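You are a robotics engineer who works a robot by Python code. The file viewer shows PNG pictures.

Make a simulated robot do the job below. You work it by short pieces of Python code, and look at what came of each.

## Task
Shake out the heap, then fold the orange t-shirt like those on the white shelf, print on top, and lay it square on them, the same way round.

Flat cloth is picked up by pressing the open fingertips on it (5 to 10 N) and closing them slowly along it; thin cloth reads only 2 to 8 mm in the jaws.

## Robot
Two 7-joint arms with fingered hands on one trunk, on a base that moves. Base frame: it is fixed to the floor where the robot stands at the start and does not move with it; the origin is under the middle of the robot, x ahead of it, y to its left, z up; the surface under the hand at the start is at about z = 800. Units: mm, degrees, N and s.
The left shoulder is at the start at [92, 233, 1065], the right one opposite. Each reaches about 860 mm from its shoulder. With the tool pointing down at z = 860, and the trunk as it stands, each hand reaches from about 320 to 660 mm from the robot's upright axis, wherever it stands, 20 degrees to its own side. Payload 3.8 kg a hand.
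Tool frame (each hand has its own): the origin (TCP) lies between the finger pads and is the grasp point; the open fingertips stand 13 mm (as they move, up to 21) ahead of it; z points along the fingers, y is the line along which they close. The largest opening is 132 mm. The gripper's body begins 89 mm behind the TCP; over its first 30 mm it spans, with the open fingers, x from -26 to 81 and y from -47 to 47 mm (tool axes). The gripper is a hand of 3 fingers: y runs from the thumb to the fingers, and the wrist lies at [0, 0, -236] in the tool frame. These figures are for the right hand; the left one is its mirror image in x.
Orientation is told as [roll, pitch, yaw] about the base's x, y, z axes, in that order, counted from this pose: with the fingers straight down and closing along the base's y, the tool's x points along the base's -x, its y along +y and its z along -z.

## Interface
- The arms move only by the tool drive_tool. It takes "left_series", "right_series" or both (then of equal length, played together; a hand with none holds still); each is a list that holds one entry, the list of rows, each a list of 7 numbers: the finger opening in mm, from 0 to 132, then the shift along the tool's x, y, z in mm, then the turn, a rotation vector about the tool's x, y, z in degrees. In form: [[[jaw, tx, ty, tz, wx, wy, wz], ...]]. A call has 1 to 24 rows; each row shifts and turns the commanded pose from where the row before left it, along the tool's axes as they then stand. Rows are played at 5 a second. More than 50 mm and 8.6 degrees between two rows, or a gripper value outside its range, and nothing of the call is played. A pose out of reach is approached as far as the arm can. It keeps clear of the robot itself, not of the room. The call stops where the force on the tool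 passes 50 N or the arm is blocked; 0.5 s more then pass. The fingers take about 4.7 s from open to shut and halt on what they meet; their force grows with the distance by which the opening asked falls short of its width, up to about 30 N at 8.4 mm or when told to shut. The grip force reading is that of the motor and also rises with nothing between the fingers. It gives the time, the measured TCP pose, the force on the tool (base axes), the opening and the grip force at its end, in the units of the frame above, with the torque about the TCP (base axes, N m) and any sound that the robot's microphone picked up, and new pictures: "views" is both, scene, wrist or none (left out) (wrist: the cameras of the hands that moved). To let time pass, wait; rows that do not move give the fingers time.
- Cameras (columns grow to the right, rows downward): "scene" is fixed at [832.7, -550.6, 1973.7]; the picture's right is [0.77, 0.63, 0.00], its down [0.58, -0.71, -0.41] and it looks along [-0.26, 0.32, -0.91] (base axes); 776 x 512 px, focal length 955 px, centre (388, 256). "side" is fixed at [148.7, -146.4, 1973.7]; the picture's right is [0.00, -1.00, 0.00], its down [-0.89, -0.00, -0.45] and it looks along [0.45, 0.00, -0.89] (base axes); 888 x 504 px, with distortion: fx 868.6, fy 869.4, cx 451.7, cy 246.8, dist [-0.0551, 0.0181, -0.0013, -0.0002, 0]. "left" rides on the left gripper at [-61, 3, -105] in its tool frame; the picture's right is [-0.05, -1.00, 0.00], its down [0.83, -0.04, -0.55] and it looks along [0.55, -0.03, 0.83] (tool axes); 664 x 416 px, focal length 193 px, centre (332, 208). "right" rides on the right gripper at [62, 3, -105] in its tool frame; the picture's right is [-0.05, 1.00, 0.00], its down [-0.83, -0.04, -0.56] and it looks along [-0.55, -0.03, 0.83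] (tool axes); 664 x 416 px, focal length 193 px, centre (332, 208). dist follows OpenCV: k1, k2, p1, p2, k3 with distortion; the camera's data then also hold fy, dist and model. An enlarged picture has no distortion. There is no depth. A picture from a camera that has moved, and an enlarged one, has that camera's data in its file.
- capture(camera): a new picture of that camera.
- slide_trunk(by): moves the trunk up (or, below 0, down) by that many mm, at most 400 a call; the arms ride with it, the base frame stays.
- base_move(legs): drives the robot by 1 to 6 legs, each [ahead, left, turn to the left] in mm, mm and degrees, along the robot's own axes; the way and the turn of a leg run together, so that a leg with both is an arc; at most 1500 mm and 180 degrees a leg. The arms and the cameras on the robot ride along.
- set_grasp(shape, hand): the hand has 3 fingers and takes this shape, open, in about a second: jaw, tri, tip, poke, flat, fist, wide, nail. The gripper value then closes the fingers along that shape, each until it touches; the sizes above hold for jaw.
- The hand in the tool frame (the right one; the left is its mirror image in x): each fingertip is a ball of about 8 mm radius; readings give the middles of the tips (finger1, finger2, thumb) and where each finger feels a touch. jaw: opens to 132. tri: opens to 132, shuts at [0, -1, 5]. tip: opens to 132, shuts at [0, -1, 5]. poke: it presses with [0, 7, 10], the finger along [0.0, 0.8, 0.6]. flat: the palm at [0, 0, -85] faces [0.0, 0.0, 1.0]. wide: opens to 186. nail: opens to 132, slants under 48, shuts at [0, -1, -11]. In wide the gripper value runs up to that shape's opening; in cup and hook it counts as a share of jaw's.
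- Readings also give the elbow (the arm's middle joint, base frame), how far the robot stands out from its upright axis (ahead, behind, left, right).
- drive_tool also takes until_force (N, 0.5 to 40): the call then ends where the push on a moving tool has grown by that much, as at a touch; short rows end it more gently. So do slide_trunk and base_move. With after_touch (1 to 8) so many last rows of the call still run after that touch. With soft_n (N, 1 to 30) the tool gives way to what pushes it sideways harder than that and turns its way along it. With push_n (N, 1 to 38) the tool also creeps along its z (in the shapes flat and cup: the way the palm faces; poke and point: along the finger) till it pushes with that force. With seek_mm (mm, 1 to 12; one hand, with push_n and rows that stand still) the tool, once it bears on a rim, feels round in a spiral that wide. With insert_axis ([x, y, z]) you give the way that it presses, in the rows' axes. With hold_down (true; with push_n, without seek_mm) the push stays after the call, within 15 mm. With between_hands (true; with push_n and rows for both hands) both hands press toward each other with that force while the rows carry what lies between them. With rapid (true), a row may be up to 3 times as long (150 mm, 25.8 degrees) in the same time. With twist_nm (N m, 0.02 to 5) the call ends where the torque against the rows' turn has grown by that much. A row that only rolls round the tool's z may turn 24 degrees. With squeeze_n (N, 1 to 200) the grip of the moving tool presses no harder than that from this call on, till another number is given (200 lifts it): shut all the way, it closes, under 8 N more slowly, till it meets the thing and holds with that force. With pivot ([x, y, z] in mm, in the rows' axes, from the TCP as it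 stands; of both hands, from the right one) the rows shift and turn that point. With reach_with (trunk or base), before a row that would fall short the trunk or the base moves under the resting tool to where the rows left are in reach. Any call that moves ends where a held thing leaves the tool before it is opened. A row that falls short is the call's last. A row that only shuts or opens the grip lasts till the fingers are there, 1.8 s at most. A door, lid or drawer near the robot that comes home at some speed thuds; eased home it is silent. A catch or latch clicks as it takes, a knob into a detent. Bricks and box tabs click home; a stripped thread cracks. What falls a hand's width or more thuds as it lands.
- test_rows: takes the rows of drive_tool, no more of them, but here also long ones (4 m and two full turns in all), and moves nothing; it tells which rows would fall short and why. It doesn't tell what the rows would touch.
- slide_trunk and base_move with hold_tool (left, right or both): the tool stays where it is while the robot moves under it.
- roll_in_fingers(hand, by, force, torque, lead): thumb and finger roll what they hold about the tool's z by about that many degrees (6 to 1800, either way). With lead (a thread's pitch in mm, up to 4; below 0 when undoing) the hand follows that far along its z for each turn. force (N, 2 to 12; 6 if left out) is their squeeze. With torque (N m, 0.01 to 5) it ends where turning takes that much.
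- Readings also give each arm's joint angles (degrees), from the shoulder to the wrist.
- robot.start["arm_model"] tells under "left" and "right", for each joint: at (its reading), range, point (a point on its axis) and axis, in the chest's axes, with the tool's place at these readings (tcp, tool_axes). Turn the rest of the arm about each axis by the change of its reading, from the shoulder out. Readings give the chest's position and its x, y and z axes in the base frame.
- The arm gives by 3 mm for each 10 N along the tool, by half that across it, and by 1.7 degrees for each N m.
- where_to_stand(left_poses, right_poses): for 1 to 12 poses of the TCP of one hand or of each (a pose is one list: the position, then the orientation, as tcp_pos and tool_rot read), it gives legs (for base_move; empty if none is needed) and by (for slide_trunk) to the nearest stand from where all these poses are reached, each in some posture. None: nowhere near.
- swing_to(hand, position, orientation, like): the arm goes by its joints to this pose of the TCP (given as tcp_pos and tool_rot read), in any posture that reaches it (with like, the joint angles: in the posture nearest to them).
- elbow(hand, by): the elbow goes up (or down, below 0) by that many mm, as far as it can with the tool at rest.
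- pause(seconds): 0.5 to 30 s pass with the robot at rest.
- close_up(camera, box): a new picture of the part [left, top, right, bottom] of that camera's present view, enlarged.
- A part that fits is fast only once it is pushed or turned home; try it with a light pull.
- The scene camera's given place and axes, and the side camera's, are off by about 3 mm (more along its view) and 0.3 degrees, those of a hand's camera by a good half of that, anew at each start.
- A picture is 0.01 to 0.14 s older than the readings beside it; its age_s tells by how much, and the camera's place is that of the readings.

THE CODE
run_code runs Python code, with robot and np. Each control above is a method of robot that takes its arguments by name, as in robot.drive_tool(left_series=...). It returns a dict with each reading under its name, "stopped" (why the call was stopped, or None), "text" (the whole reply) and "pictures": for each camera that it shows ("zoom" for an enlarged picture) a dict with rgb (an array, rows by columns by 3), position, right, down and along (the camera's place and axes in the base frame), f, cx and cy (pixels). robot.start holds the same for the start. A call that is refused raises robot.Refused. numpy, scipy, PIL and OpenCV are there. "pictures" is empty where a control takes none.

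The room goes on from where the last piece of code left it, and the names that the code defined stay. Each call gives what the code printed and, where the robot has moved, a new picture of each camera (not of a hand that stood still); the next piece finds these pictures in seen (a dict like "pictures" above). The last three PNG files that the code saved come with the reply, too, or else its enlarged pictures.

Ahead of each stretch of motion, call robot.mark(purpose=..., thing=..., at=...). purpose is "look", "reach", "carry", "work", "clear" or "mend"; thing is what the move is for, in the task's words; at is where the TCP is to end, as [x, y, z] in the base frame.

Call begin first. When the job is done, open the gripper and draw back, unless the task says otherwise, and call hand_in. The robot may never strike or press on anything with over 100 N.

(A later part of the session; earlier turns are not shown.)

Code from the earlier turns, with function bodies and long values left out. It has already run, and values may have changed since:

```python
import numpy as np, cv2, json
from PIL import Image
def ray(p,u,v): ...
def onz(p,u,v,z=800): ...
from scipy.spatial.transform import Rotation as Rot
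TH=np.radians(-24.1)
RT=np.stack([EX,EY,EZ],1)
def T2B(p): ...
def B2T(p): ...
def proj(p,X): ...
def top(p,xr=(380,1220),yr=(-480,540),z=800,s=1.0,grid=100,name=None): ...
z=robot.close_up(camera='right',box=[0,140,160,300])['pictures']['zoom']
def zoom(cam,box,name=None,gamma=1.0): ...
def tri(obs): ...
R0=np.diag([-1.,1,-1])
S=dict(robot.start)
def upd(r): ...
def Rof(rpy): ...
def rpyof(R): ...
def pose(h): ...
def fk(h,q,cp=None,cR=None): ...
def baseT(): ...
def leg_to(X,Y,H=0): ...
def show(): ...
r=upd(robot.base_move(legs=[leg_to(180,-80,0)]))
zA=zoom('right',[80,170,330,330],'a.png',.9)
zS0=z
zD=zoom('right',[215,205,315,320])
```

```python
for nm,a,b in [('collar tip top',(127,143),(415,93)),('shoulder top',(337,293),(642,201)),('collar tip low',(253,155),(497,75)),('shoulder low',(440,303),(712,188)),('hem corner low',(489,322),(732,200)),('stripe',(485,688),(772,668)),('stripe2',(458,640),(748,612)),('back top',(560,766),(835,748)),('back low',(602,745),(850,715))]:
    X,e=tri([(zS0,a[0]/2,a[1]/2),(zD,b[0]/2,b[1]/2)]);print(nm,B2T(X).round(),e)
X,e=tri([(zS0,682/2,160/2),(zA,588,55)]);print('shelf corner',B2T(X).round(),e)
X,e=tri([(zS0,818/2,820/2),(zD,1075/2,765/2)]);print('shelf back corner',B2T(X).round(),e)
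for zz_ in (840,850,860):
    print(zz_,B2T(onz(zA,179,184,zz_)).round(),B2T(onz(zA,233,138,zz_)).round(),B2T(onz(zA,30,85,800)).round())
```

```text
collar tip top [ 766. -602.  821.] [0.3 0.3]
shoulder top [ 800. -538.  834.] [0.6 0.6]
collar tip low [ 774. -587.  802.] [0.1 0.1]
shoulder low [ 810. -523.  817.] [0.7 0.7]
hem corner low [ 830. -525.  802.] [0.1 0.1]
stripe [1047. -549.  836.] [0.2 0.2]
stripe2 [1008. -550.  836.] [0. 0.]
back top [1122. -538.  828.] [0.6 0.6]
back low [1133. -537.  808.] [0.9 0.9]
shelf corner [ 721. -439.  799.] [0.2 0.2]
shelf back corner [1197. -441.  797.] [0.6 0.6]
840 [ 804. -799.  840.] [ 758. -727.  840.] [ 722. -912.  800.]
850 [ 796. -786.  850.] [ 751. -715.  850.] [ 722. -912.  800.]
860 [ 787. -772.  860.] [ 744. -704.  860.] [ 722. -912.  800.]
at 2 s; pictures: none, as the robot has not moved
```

```python
from scipy.interpolate import PchipInterpolator, CubicSpline
from scipy.spatial.transform import RotationSpline, Slerp
def ori(z,y):
    z=np.array(z,float);z/=np.linalg.norm(z);y=np.array(y,float);y=y-z*(y@z);y/=np.linalg.norm(y)
    return np.stack([np.cross(y,z),y,z],1)      # in table frame
def od(yaw=0,tilt=0,tdir=0):
    # tool down, y axis turned by yaw from +Y'; then fingers tilted by tilt toward direction tdir (deg from +X')
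    R=Rot.from_euler('z',yaw,degrees=True).as_matrix()@R0
    a=np.radians(tdir);ax=np.array([np.sin(a),-np.cos(a),0])
    return Rot.from_rotvec(ax*np.radians(tilt)).as_matrix()@R
def poseT(h):
    p,R=pose(h);return B2T(p),RT.T@R
JAW={'left':132.,'right':132.}
def dense(h,wps,start=None):
    p0,Rr=poseT(h) if start is None else start[:2]
    ps=[p0];Rs=[Rr];js=[JAW[h] if start is None else start[2]]
    for w in wps:
        ps.append(np.array(w[0],float) if w[0] is not None else ps[-1]);Rs.append(w[1] if len(w)>1 and w[1] is not None else Rs[-1]);js.append(w[2] if len(w)>2 and w[2] is not None else js[-1])
    return np.array(ps),Rot.from_matrix(np.array(Rs)),np.array(js,float)
def plan(L=None,R=None,step=45,ang=8.0,n=None,ease=True,lin=False,starts={}):
    D={h:dense(h,w,starts.get(h)) for h,w in(('left',L),('right',R)) if w}
    m={len(d[0]) for d in D.values()};assert len(m)==1;m=m.pop()
    seg=np.zeros(m-1)+1e-3
    for ps,Rs,js in D.values():
        seg=np.maximum(seg,np.linalg.norm(np.diff(ps,axis=0),axis=1)/step)
        seg=np.maximum(seg,np.degrees((Rs[:-1].inv()*Rs[1:]).magnitude())/ang)
    t=np.r_[0,np.cumsum(seg)]
    tt=np.linspace(0,t[-1],600);F={}
    for h,(ps,Rs,js) in D.items():
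        fp=(lambda x,ps=ps:np.stack([np.interp(x,t,ps[:,i]) for i in range(3)],1)) if (lin or m==2) else PchipInterpolator(t,ps)
        F[h]=(fp,Slerp(t,Rs),js)
    ds=np.zeros(len(tt)-1)+1e-9
    for fp,fr,js in F.values():
        q=fr(np.clip(tt,0,t[-1]))
        ds=np.maximum(ds,np.maximum(np.linalg.norm(np.diff(fp(tt),axis=0),axis=1)/step,np.degrees((q[:-1].inv()*q[1:]).magnitude())/ang))
    s=np.r_[0,np.cumsum(ds)]
    if n is None: n=max(1,int(np.ceil(s[-1]+(1 if ease and s[-1]>2 else 0)-1e-6)))
    w=np.ones(n)
    if ease and n>=4: w[0]=w[-1]=.5
    u=np.clip(np.interp(np.cumsum(w)/w.sum()*s[-1],s,tt),0,t[-1])
    out={}
    for h,(fp,fr,js) in F.items():
        out[h]=list(zip(fp(u),fr(u).as_matrix(),np.interp(u,t,js)))
    return out
def torows(h,seq,start=None):
    p,R=poseT(h) if start is None else start[:2];rows=[]
    for p1,R1,j in seq:
        rows.append([float(j)]+(R.T@(p1-p)).tolist()+Rot.from_matrix(R.T@R1).as_rotvec(degrees=True).tolist());p,R=p1,R1
    return rows
def test(pl):
    n=len(next(iter(pl.values())));k=int(np.ceil(n/24))
    kw={h+'_series':[torows(h,(s[::-1][::k])[::-1])] for h,s in pl.items()}
    r=robot.test_rows(**kw);print(n,'rows:',r['text'][:900]);return r
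def run(pl,**kw):
    n=len(next(iter(pl.values())));k=int(np.ceil(n/24));sz=int(np.ceil(n/k))
    for i in range(0,n,sz):
        a={h+'_series':[torows(h,s[i:i+sz])] for h,s in pl.items()}
        r=upd(robot.drive_tool(**a,**kw))
        for h,s in pl.items(): JAW[h]=float(s[i:i+sz][-1][2])
        if r['stopped']: print('STOPPED',r['stopped']);break
    return r
def go(L=None,R=None,step=45,ang=8.0,n=None,ease=True,lin=False,**kw):
    return run(plan(L,R,step,ang,n,ease,lin),**kw)
def still(hs,jaws,**kw):
    a={h+'_series':[[[float(j),0,0,0,0,0,0] for j in jaws]] for h in hs}
    r=upd(robot.drive_tool(**a,**kw))
    for h in hs: JAW[h]=float(jaws[-1])
    if r['stopped']: print('STOPPED',r['stopped'])
    return r
def mark(purpose,at,thing='orange t-shirt'): robot.mark(purpose=purpose,thing=thing,at=T2B(at).round().tolist())
pl=plan(L=[([680,5,925],od(0),90),([690,15,870],od(0),80)],step=30)
test(pl)
test(plan(L=[([690,15,820],od(0),80),([680,15,1000],od(0,20)),([650,50,1300],od(0,70)),([640,60,1620],od(0,95))]))
```

```text
7 rows: every row is in reach
left fingertips at the last pose, as now bent (base frame): [[677.0, -205.0, 865.0], [655.0, -195.0, 865.0], [605.0, -336.0, 866.0]]
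24 rows: every row is in reach
left fingertips at the last pose, as now bent (base frame): [[642.0, -139.0, 1632.0], [644.0, -140.0, 1608.0], [581.0, -275.0, 1620.0]]
at 2 s; pictures: scene, side
```

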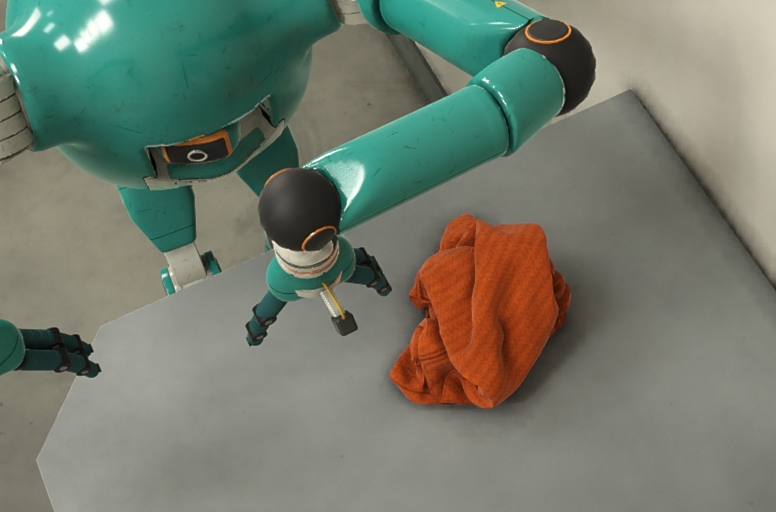

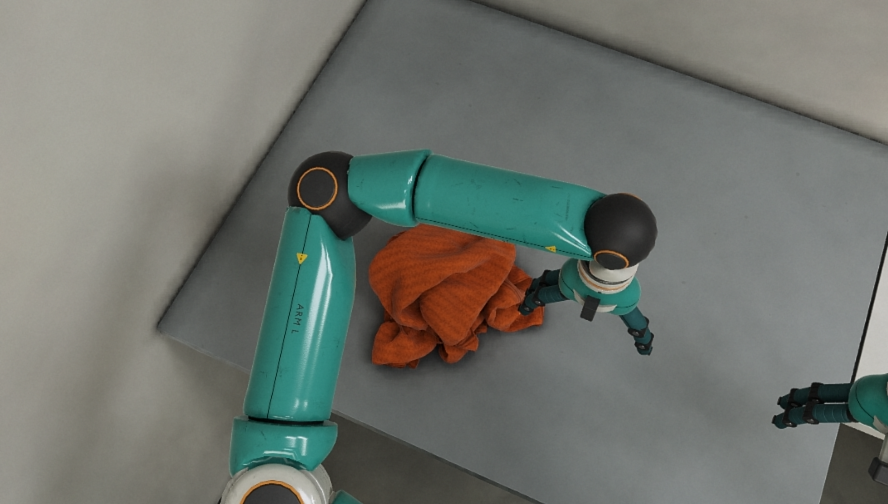

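```python
mark('reach',[690,12,822])
go(L=[([680,3,925],od(0),90),([690,12,860],od(0),80)],step=28)
r=go(L=[([690,12,812],None,80)],step=10,ease=False,until_force=6);show();print(S['left_fingertips'])
r=still(['left'],[60,40,20,0,0],push_n=6);show();print(r['text'])
```

```text
STOPPED stopped in row 5 (left hand): the force on the tool changed by as much as was asked; the commanded pose now lies on the row's line, as far along as the tool got
t 6.8 stopped stopped in row 5 (left hand): the force on the tool changed by as much as was asked; the commanded pose now lies on the row's line, as far along as the tool got baseT [182.3 -77.7  -0.3] trunk [-353.0, 128.0] out [600.0, 280.0, 420.0, 570.0]
left T [690.1  11.2 819.4] z [-0.    0.01 -1.  ] y [0.   1.   0.01] F [ 0.3 -0.3  3. ] gap 80.1 gf 0.1 elb [ 571.  282. 1088.] q [115.9, 54.3, -81.4, 100.6, -85.1, 83.6, -18.4]
right T [ 588.3 -372.  1054.1] z [ 0.  0. -1.] y [0. 1. 0.] F [ 0.1 -0.2 -0.3] gap 132.0 gf 0.1 elb [ 393. -579. 1201.] q [152.6, 94.7, -91.9, 112.8, -58.7, 104.5, 141.9]
[[-11.8, 47.4, 4.7], [11.8, 48.6, 5.5], [0.4, -49.0, 2.9]]
t 12.3 stopped None baseT [182.3 -77.7  -0.3] trunk [-353.0, 128.0] out [600.0, 280.0, 430.0, 570.0]
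left T [690.4  12.  814.2] z [-0. -0. -1.] y [ 0.  1. -0.] F [-0.1 -0.3  0.3] gap 0.0 gf 29.9 elb [ 570.  283. 1085.] q [115.2, 54.4, -81.4, 100.7, -85.6, 82.9, -18.5]
right T [ 588.5 -372.  1054.3] z [ 0.  0. -1.] y [0. 1. 0.] F [-0.3 -0.1 -0.1] gap 132.0 gf 0.1 elb [ 393. -579. 1201.] q [152.7, 94.7, -91.9, 112.8, -58.7, 104.5, 141.9]
clock: 12.3
left_tcp_pos: [635.1, -271.0, 814.2]
left_tool_rot: [-0.1, 0.2, -24.3]
left_ft_force: [-0.2, -0.2, 0.3]
left_mean force: [0.18, 0.35, 4.57]
left_wrist_torque: [-0.03, -0.02, -0.01]
left_finger_gap: 0.0
left_finger_force: 29.9
left_shape: jaw
left_fingertips: [[-12.1, -5.8, 1.0], [12.1, -6.9, 0.2], [-0.2, 10.8, -1.8]]
left_joint angles: [115.2, 54.4, -81.4, 100.7, -85.6, 82.9, -18.5]
left_elbow: [636.1, 26.0, 1085.0]
right_tcp_pos: [385.3, -579.9, 1054.3]
right_tool_rot: [0.1, 0.0, -24.3]
right_ft_force: [-0.3, 0.0, -0.1]
right_mean force: [-0.05, -0.1, -0.11]
right_wrist_torque: [-0.01, -0.05, 0.0]
right_finger_gap: 132.0
right_finger_force: 0.1
right_shape: jaw
right_fingertips: [[12.0, 74.1, 5.0], [-12.5, 75.2, 5.7], [-0.3, -75.5, 3.1]]
right_joint angles: [152.7, 94.7, -91.9, 112.8, -58.7, 104.5, 141.9]
right_elbow: [121.9, -689.0, 1200.9]
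left joints allow a turn about the tool's z of: [150.0, -190.0]
trunk travel left (down, up): [-353.0, 128.0]
robot x, y, heading: [134.7, -145.4, -24.4]
stands out: [600.0, 280.0, 430.0, 570.0]
chest position: [174.4, -164.0, 1052.2]
chest axes: [[0.7988, -0.3603, -0.4818], [0.4111, 0.9116, 0.0], [0.4392, -0.1981, 0.8763]]
at 13 s; pictures: scene, left, side
```

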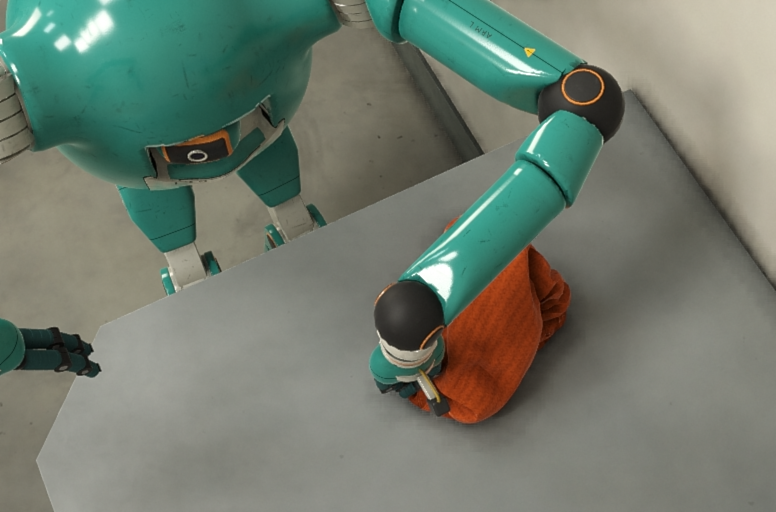

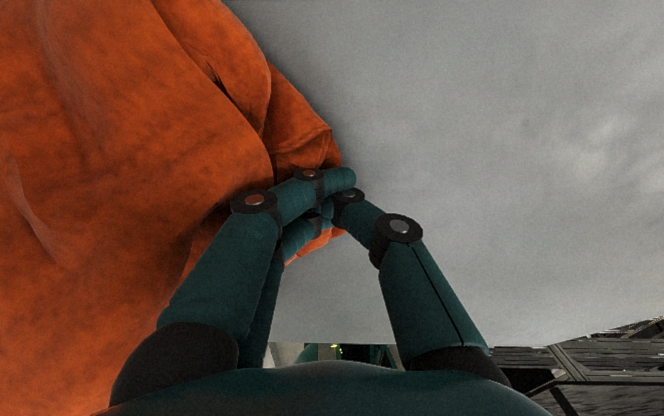

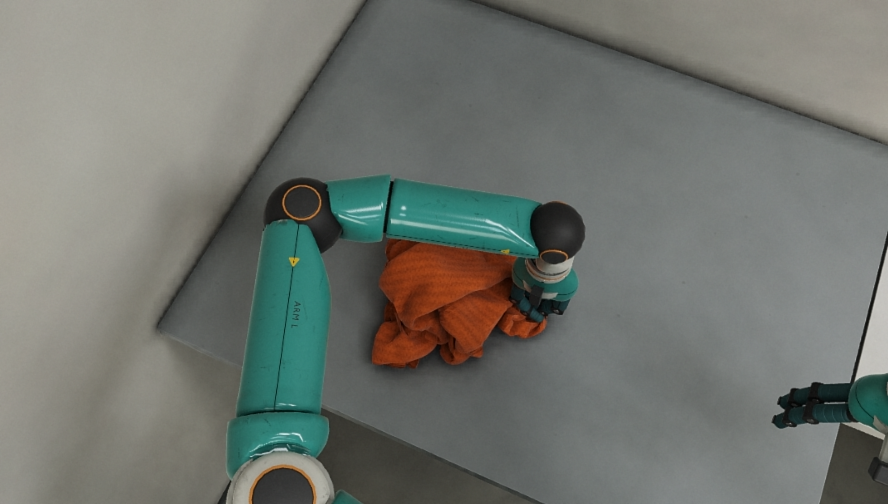

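```python
zoom('left',[260,130,420,280],'a.png',.7);zoom('side',[480,260,600,360],'b.png',.7);zoom('scene',[350,340,490,440],'c.png',.7)
```

```text
at 17 s; pictures: a.png, b.png, c.png
```

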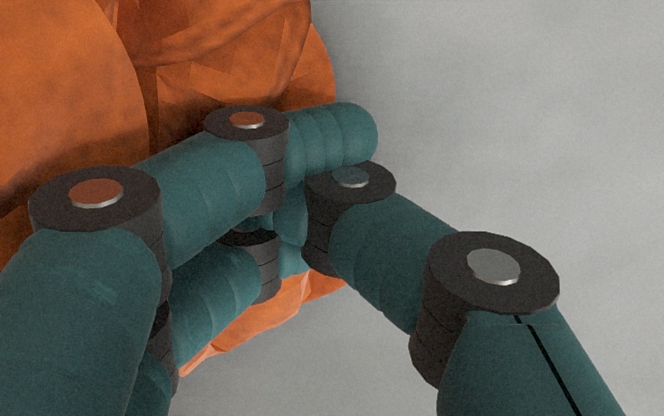

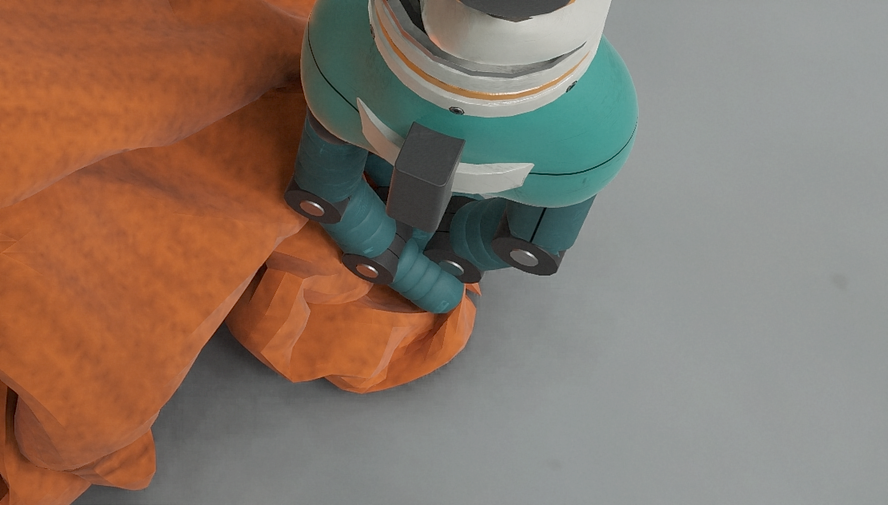

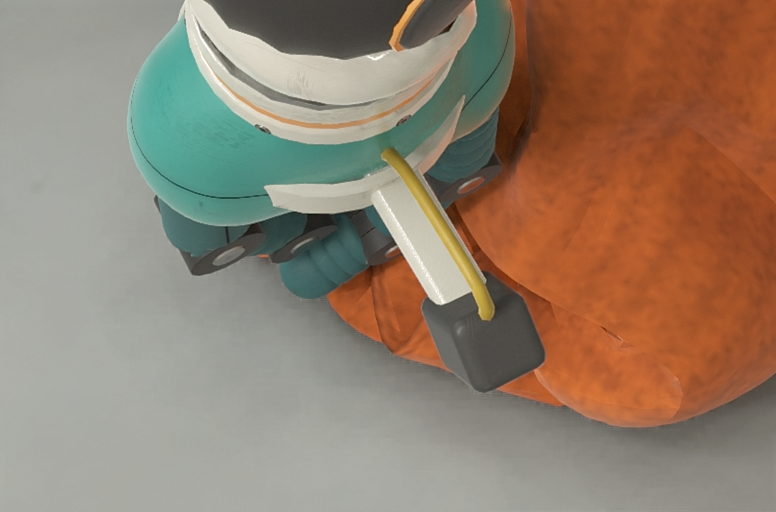

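```python
mark('work',[640,40,1620])
r=go(L=[([685,15,930],od(0,8),0)],step=30);show();print(S['left_fingertips'])
```

```text
t 18.8 stopped None baseT [182.3 -77.7  -0.3] trunk [-353.0, 128.0] out [570.0, 280.0, 440.0, 570.0]
left T [684.   15.2 929.5] z [ 0.14 -0.   -0.99] y [-0.  1. -0.] F [ 0.2 -0.2  0.4] gap 0.0 gf 8.9 elb [ 552.  298. 1142.] q [125.1, 59.9, -75.0, 107.6, -82.5, 90.5, -13.5]
right T [ 588.6 -372.  1054.1] z [ 0.  0. -1.] y [0. 1. 0.] F [-0.  -0.2 -0.1] gap 132.0 gf 0.1 elb [ 393. -579. 1201.] q [152.6, 94.7, -91.9, 112.8, -58.7, 104.5, 141.9]
[[-12.0, -3.8, 1.4], [11.6, -3.6, 2.2], [-0.6, 6.8, -2.3]]
at 19 s; pictures: scene, left, side
```

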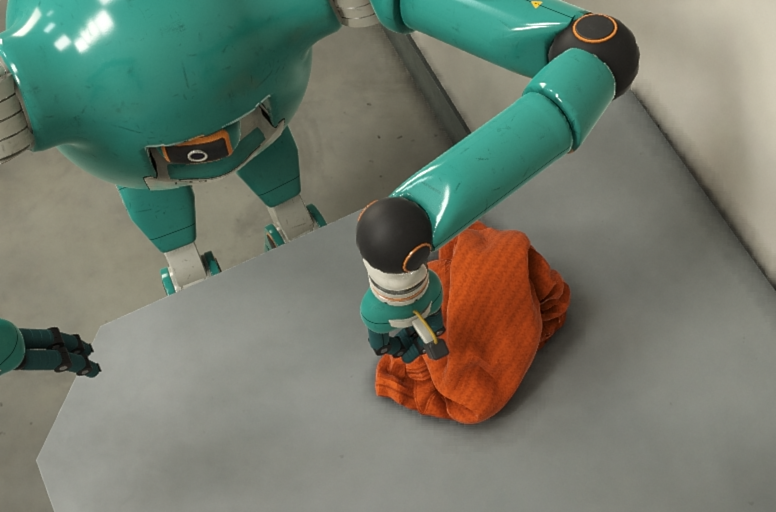

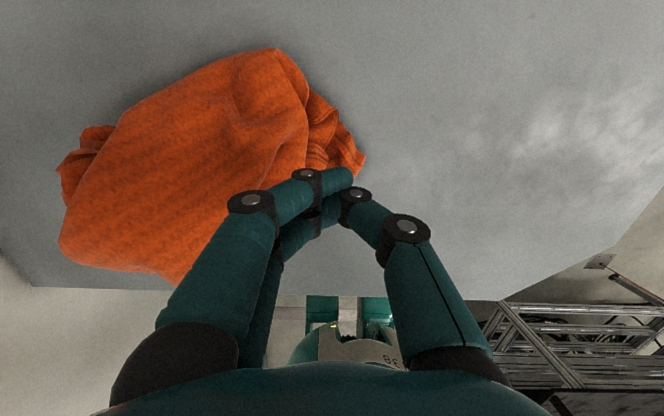

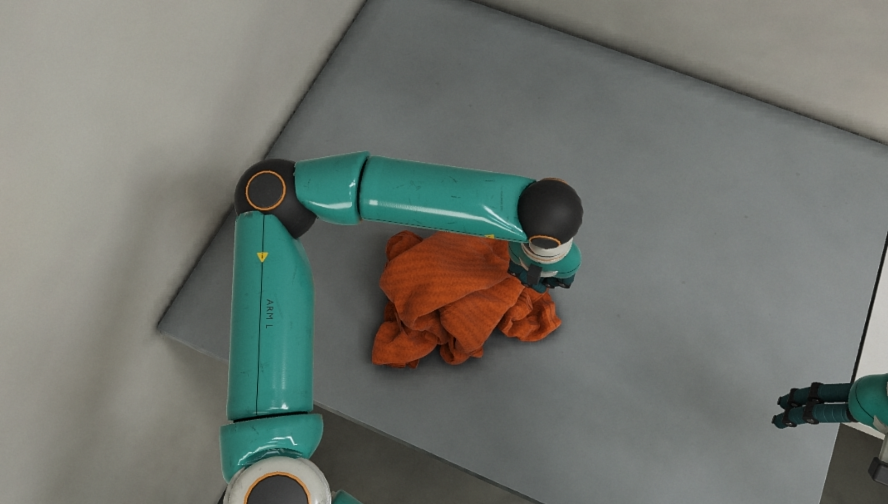

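```python
z1=zoom('scene',[360,335,480,430],'a.png',.7);z2=zoom('side',[470,265,590,355],'b.png',.7);z3=zoom('left',[270,70,400,200],'c.png',.7)
```

```text
at 22 s; pictures: a.png, b.png, c.png
```

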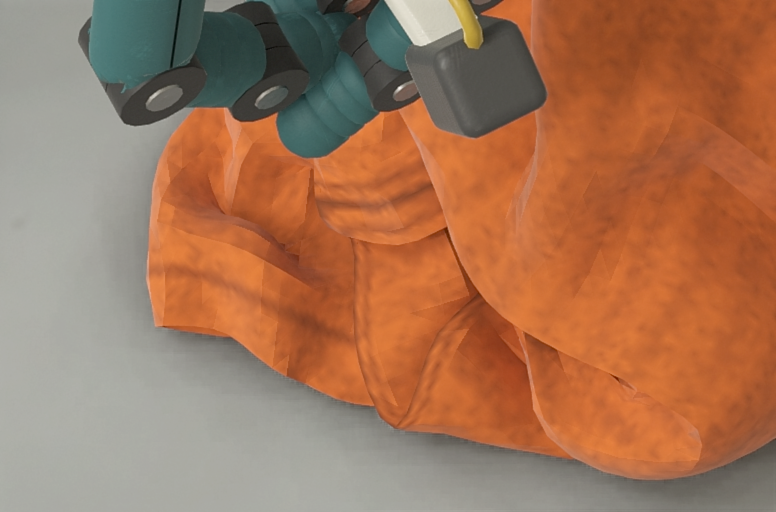

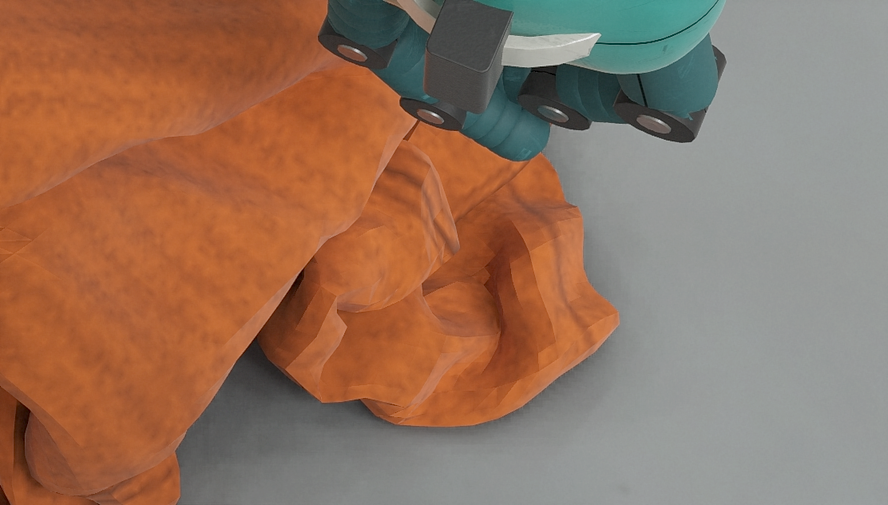

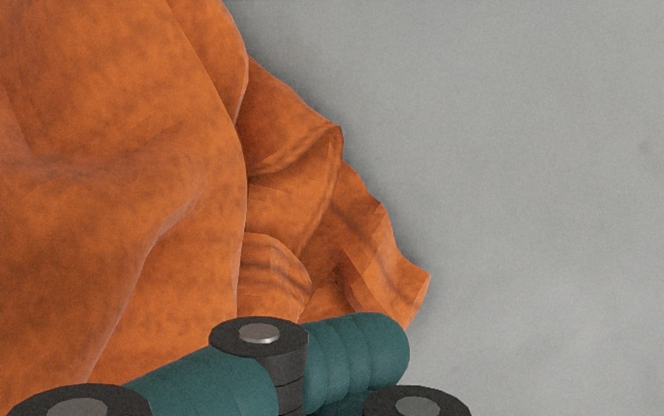

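```python
mark('mend',[675,20,815])
go(L=[([678,18,890],od(0,3),54),([675,20,845],od(0),54)],step=10,ease=False)
r=go(L=[([675,20,808],None,54)],step=10,ease=False,until_force=6);show();print(S['left_fingertips'])
r=still(['left'],[54,54,54,50,46,42,38,34,30,26,22,18,14,0,0],push_n=8);show();print(S['left_fingertips'],S.get('left_mean force'))
print([k for k in r.keys()])
zoom('left',[260,130,420,280],'a.png',.7);zoom('side',[480,260,600,360],'b.png',.7)
```

```text
STOPPED stopped in row 4 (left hand): the force on the tool changed by as much as was asked; the commanded pose now lies on the row's line, as far along as the tool got
t 26.3 stopped stopped in row 4 (left hand): the force on the tool changed by as much as was asked; the commanded pose now lies on the row's line, as far along as the tool got baseT [182.3 -77.7  -0.3] trunk [-354.0, 128.0] out [580.0, 280.0, 440.0, 570.0]
left T [674.8  19.9 824.6] z [ 0.    0.01 -1.  ] y [0.   1.   0.01] F [-0.   0.1  3.3] gap 54.0 gf 0.0 elb [ 565.  294. 1089.] q [115.1, 56.7, -79.9, 105.3, -85.8, 84.5, -16.0]
right T [ 588.3 -372.1 1054.1] z [ 0.  0. -1.] y [0. 1. 0.] F [-0.1 -0.2 -0.1] gap 132.0 gf 0.1 elb [ 392. -580. 1201.] q [152.6, 94.8, -91.9, 112.8, -58.8, 104.5, 141.9]
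[[-11.2, 35.0, 4.6], [12.3, 34.9, 5.0], [-0.2, -35.9, 4.2]]
t 31.9 stopped None baseT [182.3 -77.7  -0.3] trunk [-354.0, 128.0] out [580.0, 280.0, 440.0, 570.0]
left T [675.1  20.5 817.5] z [ 0.01  0.01 -1.  ] y [0.   1.   0.01] F [-0.4  1.   6.9] gap 6.0 gf 29.7 elb [ 565.  295. 1085.] q [114.3, 56.7, -80.1, 105.4, -86.6, 83.8, -16.0]
right T [ 588.2 -372.  1054.4] z [ 0.  0. -1.] y [0. 1. 0.] F [-0.2 -0.3 -0.1] gap 132.0 gf 0.1 elb [ 392. -580. 1201.] q [152.6, 94.8, -91.9, 112.8, -58.8, 104.5, 141.9]
[[-11.9, 6.0, 2.4], [11.8, 1.6, 1.1], [0.2, -0.4, -3.0]] [0.06, 0.44, 6.64]
['stopped', 'text', 'clock', 'left_tcp_pos', 'left_tool_rot', 'left_ft_force', 'left_mean force', 'left_wrist_torque', 'left_finger_gap', 'left_finger_force', 'left_shape', 'left_fingertips', 'left_joint angles', 'left_elbow', 'right_tcp_pos', 'right_tool_rot', 'right_ft_force', 'right_mean force', 'right_wrist_torque', 'right_finger_gap', 'right_finger_force', 'right_shape', 'right_fingertips', 'right_joint angles', 'right_elbow', "left joints allow a turn about the tool's z of", 'trunk travel left (down, up)', 'robot x, y, heading', 'stands out', 'chest position', 'chest axes', 'pictures']
at 32 s; pictures: scene, left, side, a.png, b.png
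```

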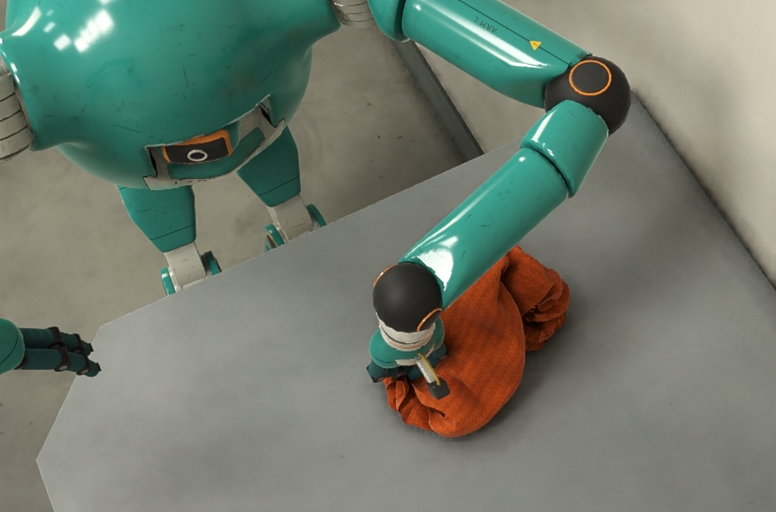

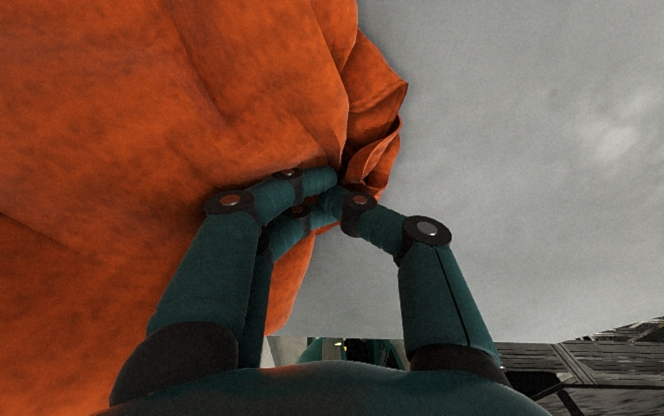

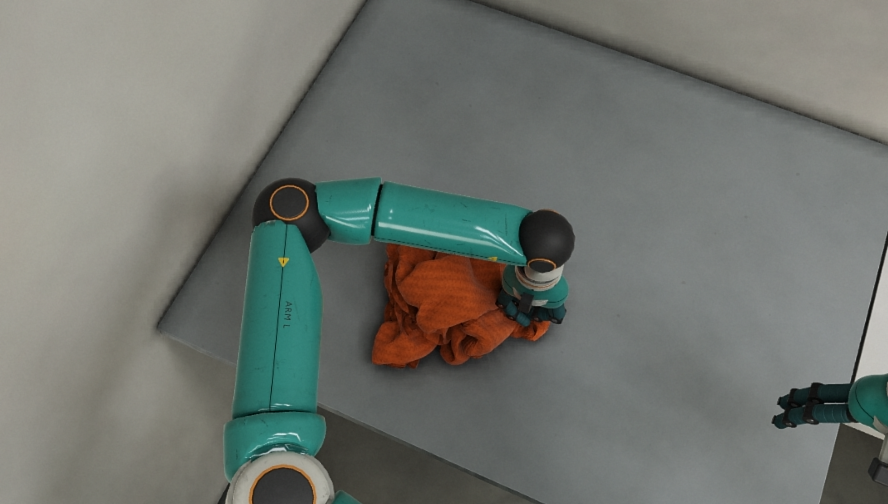

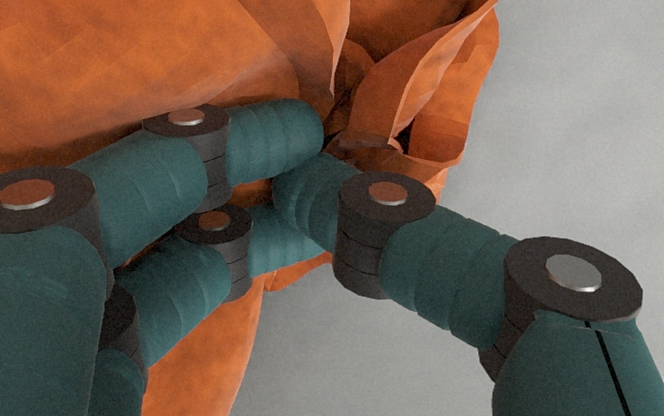

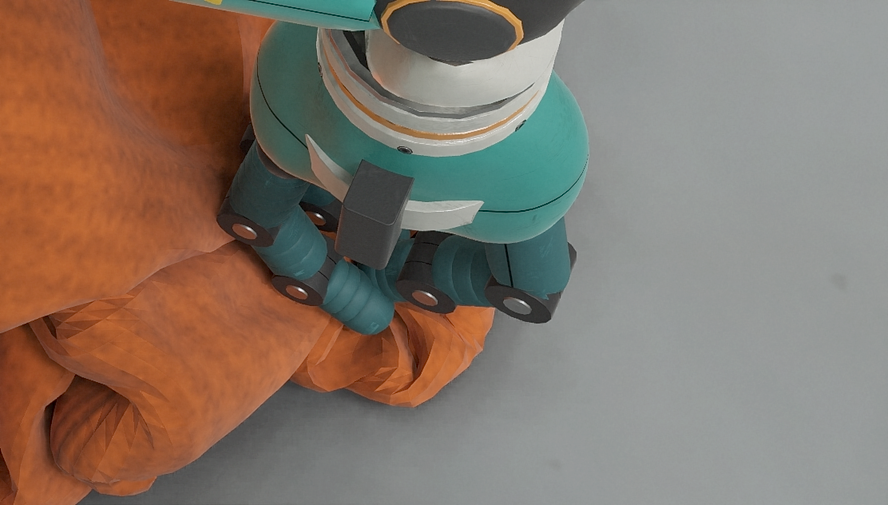

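```python
mark('work',[670,15,1000])
r=go(L=[([675,20,870],od(0,2),0),([672,20,1000],od(0,18),0)],step=25);show();print(S['left_fingertips'])
```

```text
STOPPED stopped in row 6 (left hand): the held thing left the tool; the commanded pose is now the measured one
t 33.5 stopped stopped in row 6 (left hand): the held thing left the tool; the commanded pose is now the measured one baseT [182.3 -77.7  -0.3] trunk [-354.0, 128.0] out [560.0, 280.0, 440.0, 570.0]
left T [674.2  19.8 936.1] z [ 0.18 -0.01 -0.98] y [ 0.    1.   -0.01] F [ 0.1 -0.2 -0.2] gap 0.0 gf 29.6 elb [ 548.  306. 1143.] q [124.5, 61.7, -73.0, 111.6, -83.6, 91.1, -11.7]
right T [ 588.3 -372.  1054.3] z [ 0.  0. -1.] y [0. 1. 0.] F [-0.2  0.2 -0.2] gap 132.0 gf 0.1 elb [ 392. -580. 1201.] q [152.6, 94.8, -91.9, 112.8, -58.8, 104.5, 141.9]
[[-12.2, 1.3, 1.5], [11.7, 0.4, 0.4], [-0.7, 3.2, -1.0]]
at 34 s; pictures: scene, left, side
```

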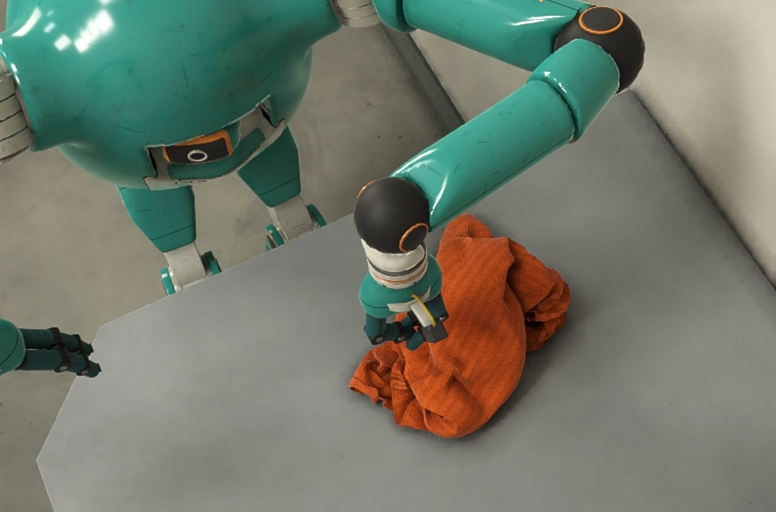

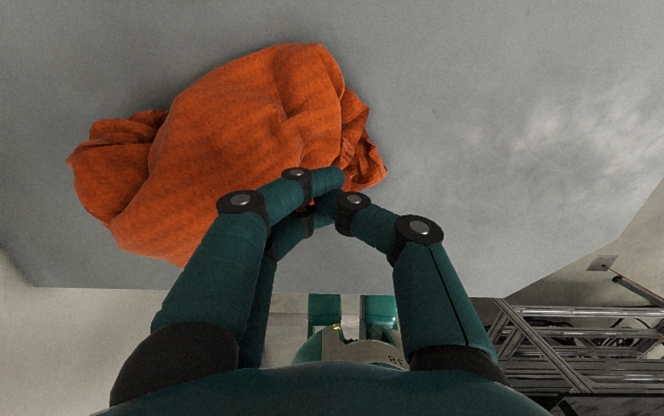

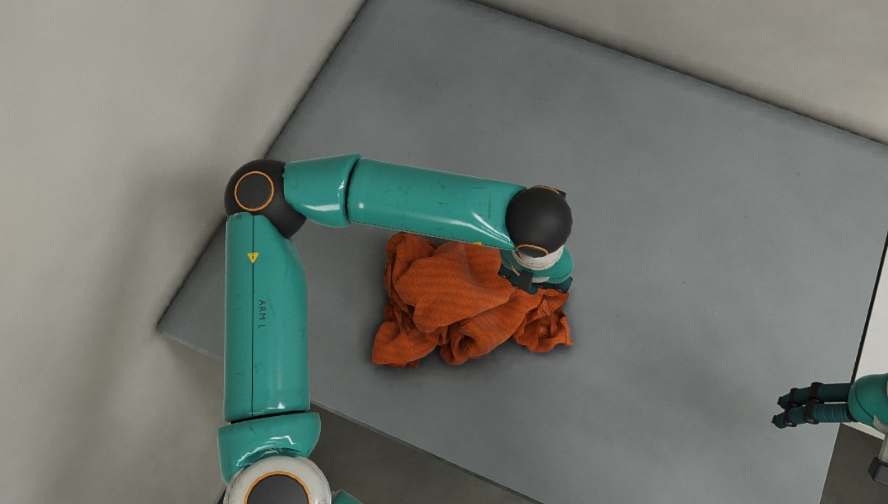

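```python
z1=zoom('scene',[335,290,545,450],'a.png',.7);z2=zoom('side',[430,250,610,370],'b.png',.7);z3=zoom('left',[220,30,400,210],'c.png',.7)
```

```text
at 34 s; pictures: a.png, b.png, c.png
```

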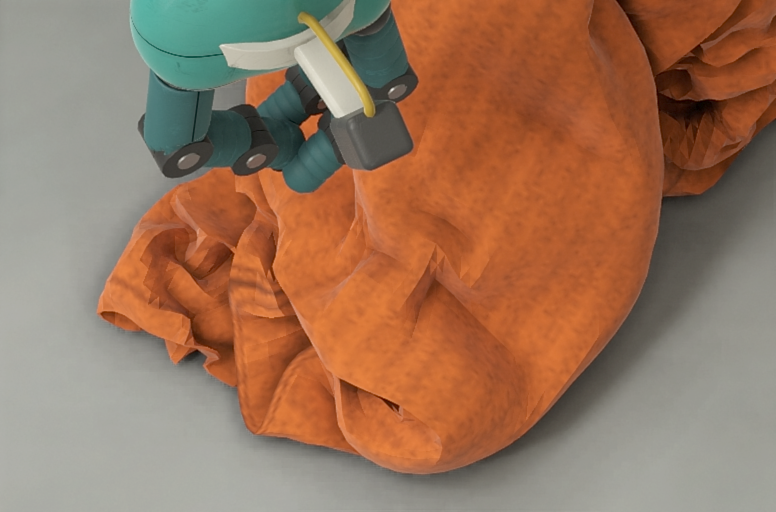

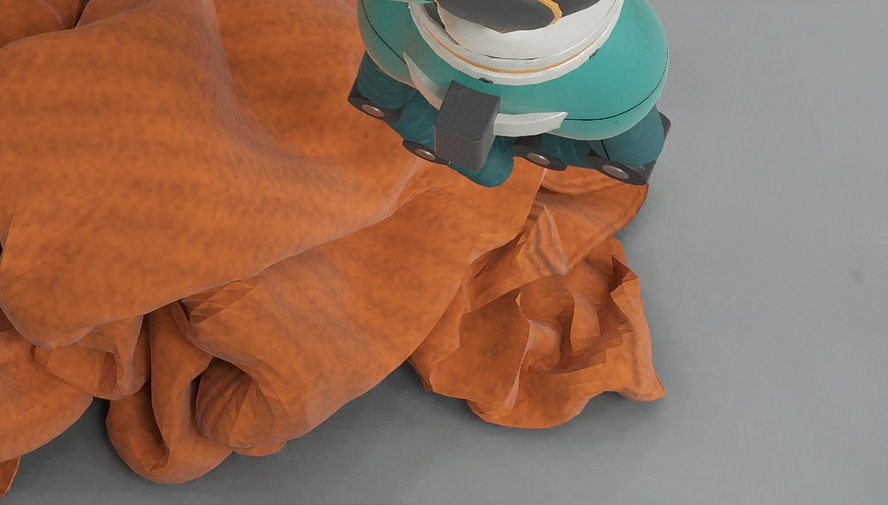

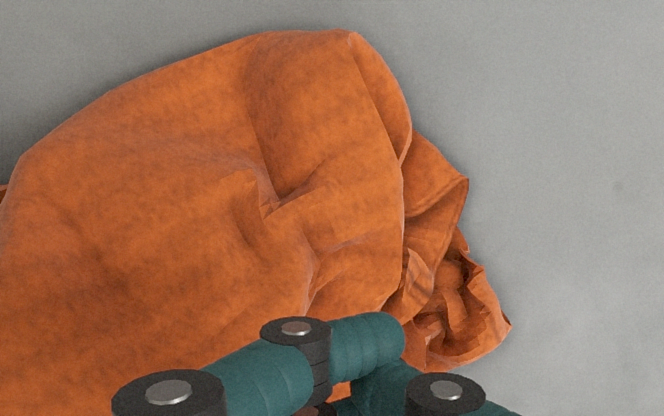

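```python
for a,b in [((100,317),(662,397)),((252,432),(647,192)),((140,222),(545,427))]:
    X,e=tri([(z1,*a),(z2,*b)]);print(B2T(X).round(),e)
mark('mend',[660,-8,815])
pl=plan(L=[([663,-10,905],od(-70),104),([660,-10,850],od(-90),104)],step=15)
test(pl)
run(pl);show()
z1=zoom('scene',[315,290,525,450],'a.png',.7);z2=zoom('side',[450,250,630,370],'b.png',.7);z3=zoom('left',[170,60,500,280],'c.png',.7)
```

```text
[661. -53. 810.] [1. 1.]
[729. -21. 812.] [0.5 0.5]
[634. -21. 812.] [1.7 1.7]
14 rows: every row is in reach
left fingertips at the last pose, as now bent (base frame): [[596.0, -291.0, 847.0], [605.0, -268.0, 847.0], [598.0, -278.0, 851.0]]
t 37.4 stopped None baseT [182.3 -77.7  -0.3] trunk [-354.0, 128.0] out [560.0, 280.0, 410.0, 570.0]
left T [660.   -9.5 850.1] z [-0.  0. -1.] y [ 1. -0. -0.] F [-0.  -0.2  0. ] gap 104.1 gf 0.1 elb [ 573.  276. 1081.] q [113.8, 52.7, -72.6, 105.7, -85.6, 90.7, -101.6]
right T [ 588.6 -372.  1054.2] z [ 0.  0. -1.] y [0. 1. 0.] F [-0.  -0.2  0. ] gap 132.0 gf 0.0 elb [ 392. -580. 1201.] q [152.5, 94.8, -92.0, 112.8, -58.8, 104.4, 141.9]
at 37 s; pictures: scene, left, side, a.png, b.png, c.png
```

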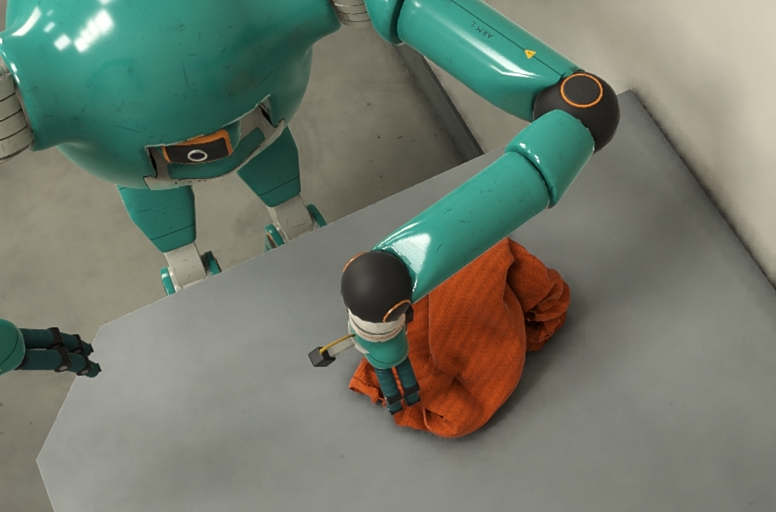

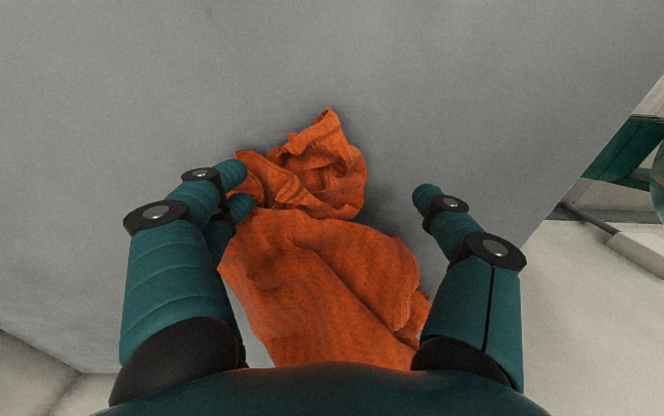

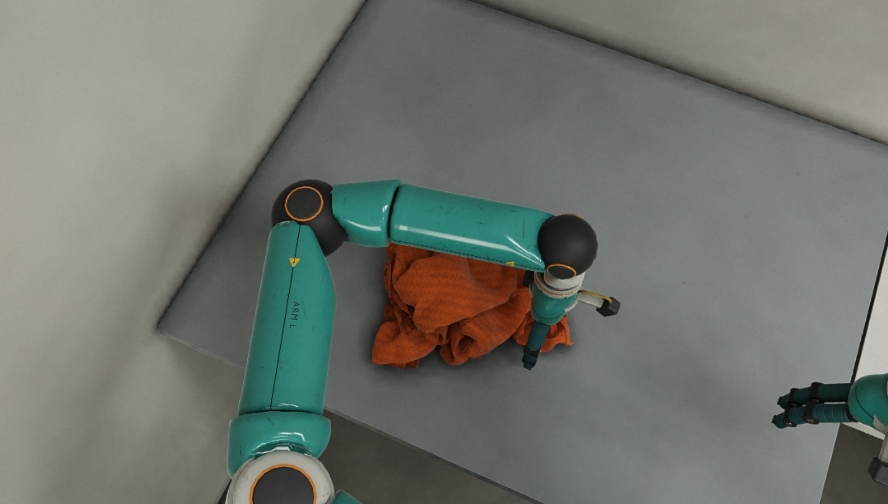

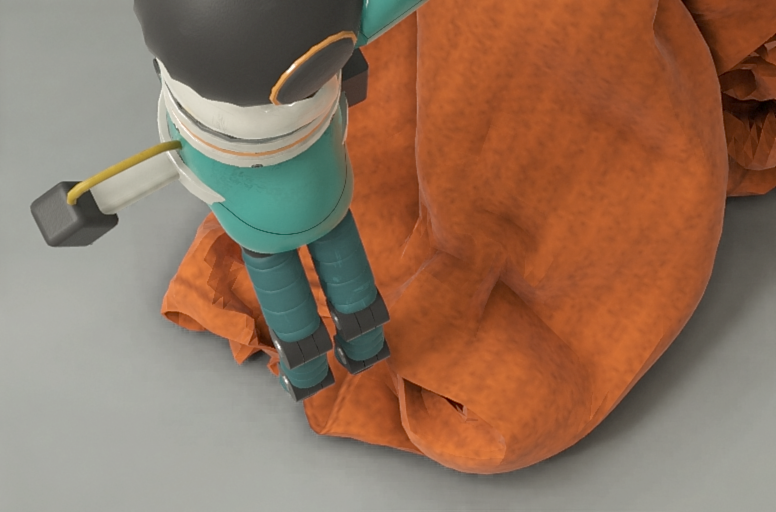

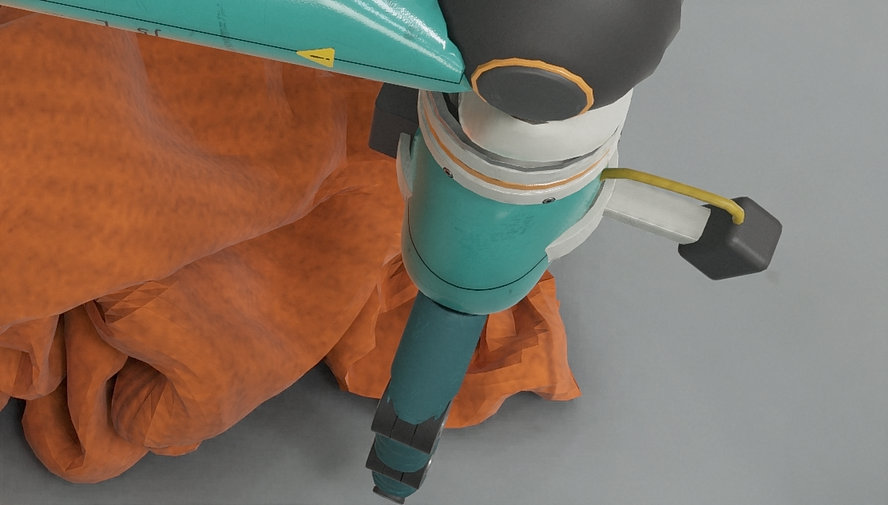

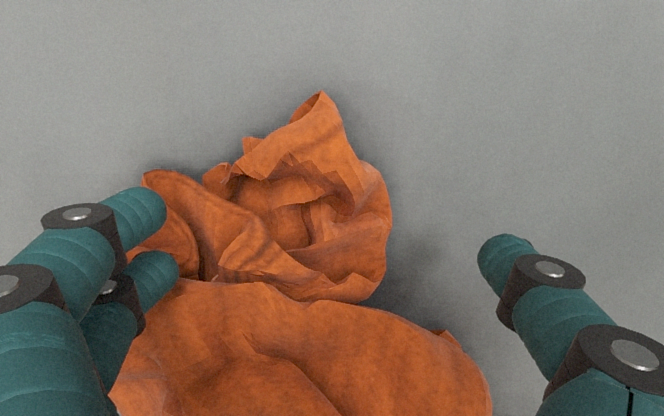

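```python
go(L=[([678,-12,828],od(-90),116)],step=10,ease=False)
r=go(L=[([678,-12,805],None,116)],step=6,ease=False,until_force=5);show();print(S['left_fingertips'])
r=still(['left'],[116,116]+list(range(110,13,-6)),push_n=7);show();print(S['left_fingertips'],S.get('left_mean force'))
z3=zoom('left',[220,90,440,260],'c.png',.7)
```

```text
STOPPED stopped in row 4 (left hand): the force on the tool changed by as much as was asked; the commanded pose now lies on the row's line, as far along as the tool got
t 40.0 stopped stopped in row 4 (left hand): the force on the tool changed by as much as was asked; the commanded pose now lies on the row's line, as far along as the tool got baseT [182.3 -77.7  -0.3] trunk [-354.0, 128.0] out [580.0, 280.0, 410.0, 570.0]
left T [678.2 -12.5 811.5] z [ 0.01 -0.   -1.  ] y [1.   0.01 0.01] F [-0.4 -0.4  0.9] gap 115.5 gf 0.1 elb [ 577.  270. 1060.] q [110.5, 50.5, -74.6, 102.1, -90.4, 87.4, -103.3]
right T [ 588.4 -372.1 1054.2] z [ 0.  0. -1.] y [0. 1. 0.] F [ 0.  -0.1  0. ] gap 132.0 gf 0.1 elb [ 392. -580. 1201.] q [152.5, 94.8, -92.0, 112.8, -58.8, 104.4, 141.9]
[[-11.8, 66.2, 5.5], [12.2, 65.8, 5.3], [1.1, -67.5, 4.1]]
t 50.1 stopped None baseT [182.3 -77.7  -0.3] trunk [-354.0, 128.0] out [550.0, 280.0, 400.0, 570.0]
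left T [678.8 -12.3 809.1] z [ 0.01  0.   -1.  ] y [1.   0.01 0.01] F [-0.2  1.5 10.2] gap 12.9 gf 2.7 elb [ 578.  268. 1058.] q [110.2, 50.1, -74.6, 101.5, -90.5, 87.7, -103.6]
right T [ 588.  -371.9 1054.3] z [ 0.  0. -1.] y [0. 1. 0.] F [-0.1 -0.  -0.2] gap 132.0 gf 0.0 elb [ 392. -580. 1201.] q [152.5, 94.8, -92.0, 112.9, -58.8, 104.4, 141.9]
[[-12.1, 10.7, 3.3], [11.2, 11.4, 3.6], [0.0, -9.6, 1.8]] [-0.08, -0.01, 6.57]
at 50 s; pictures: scene, left, side, c.png
```

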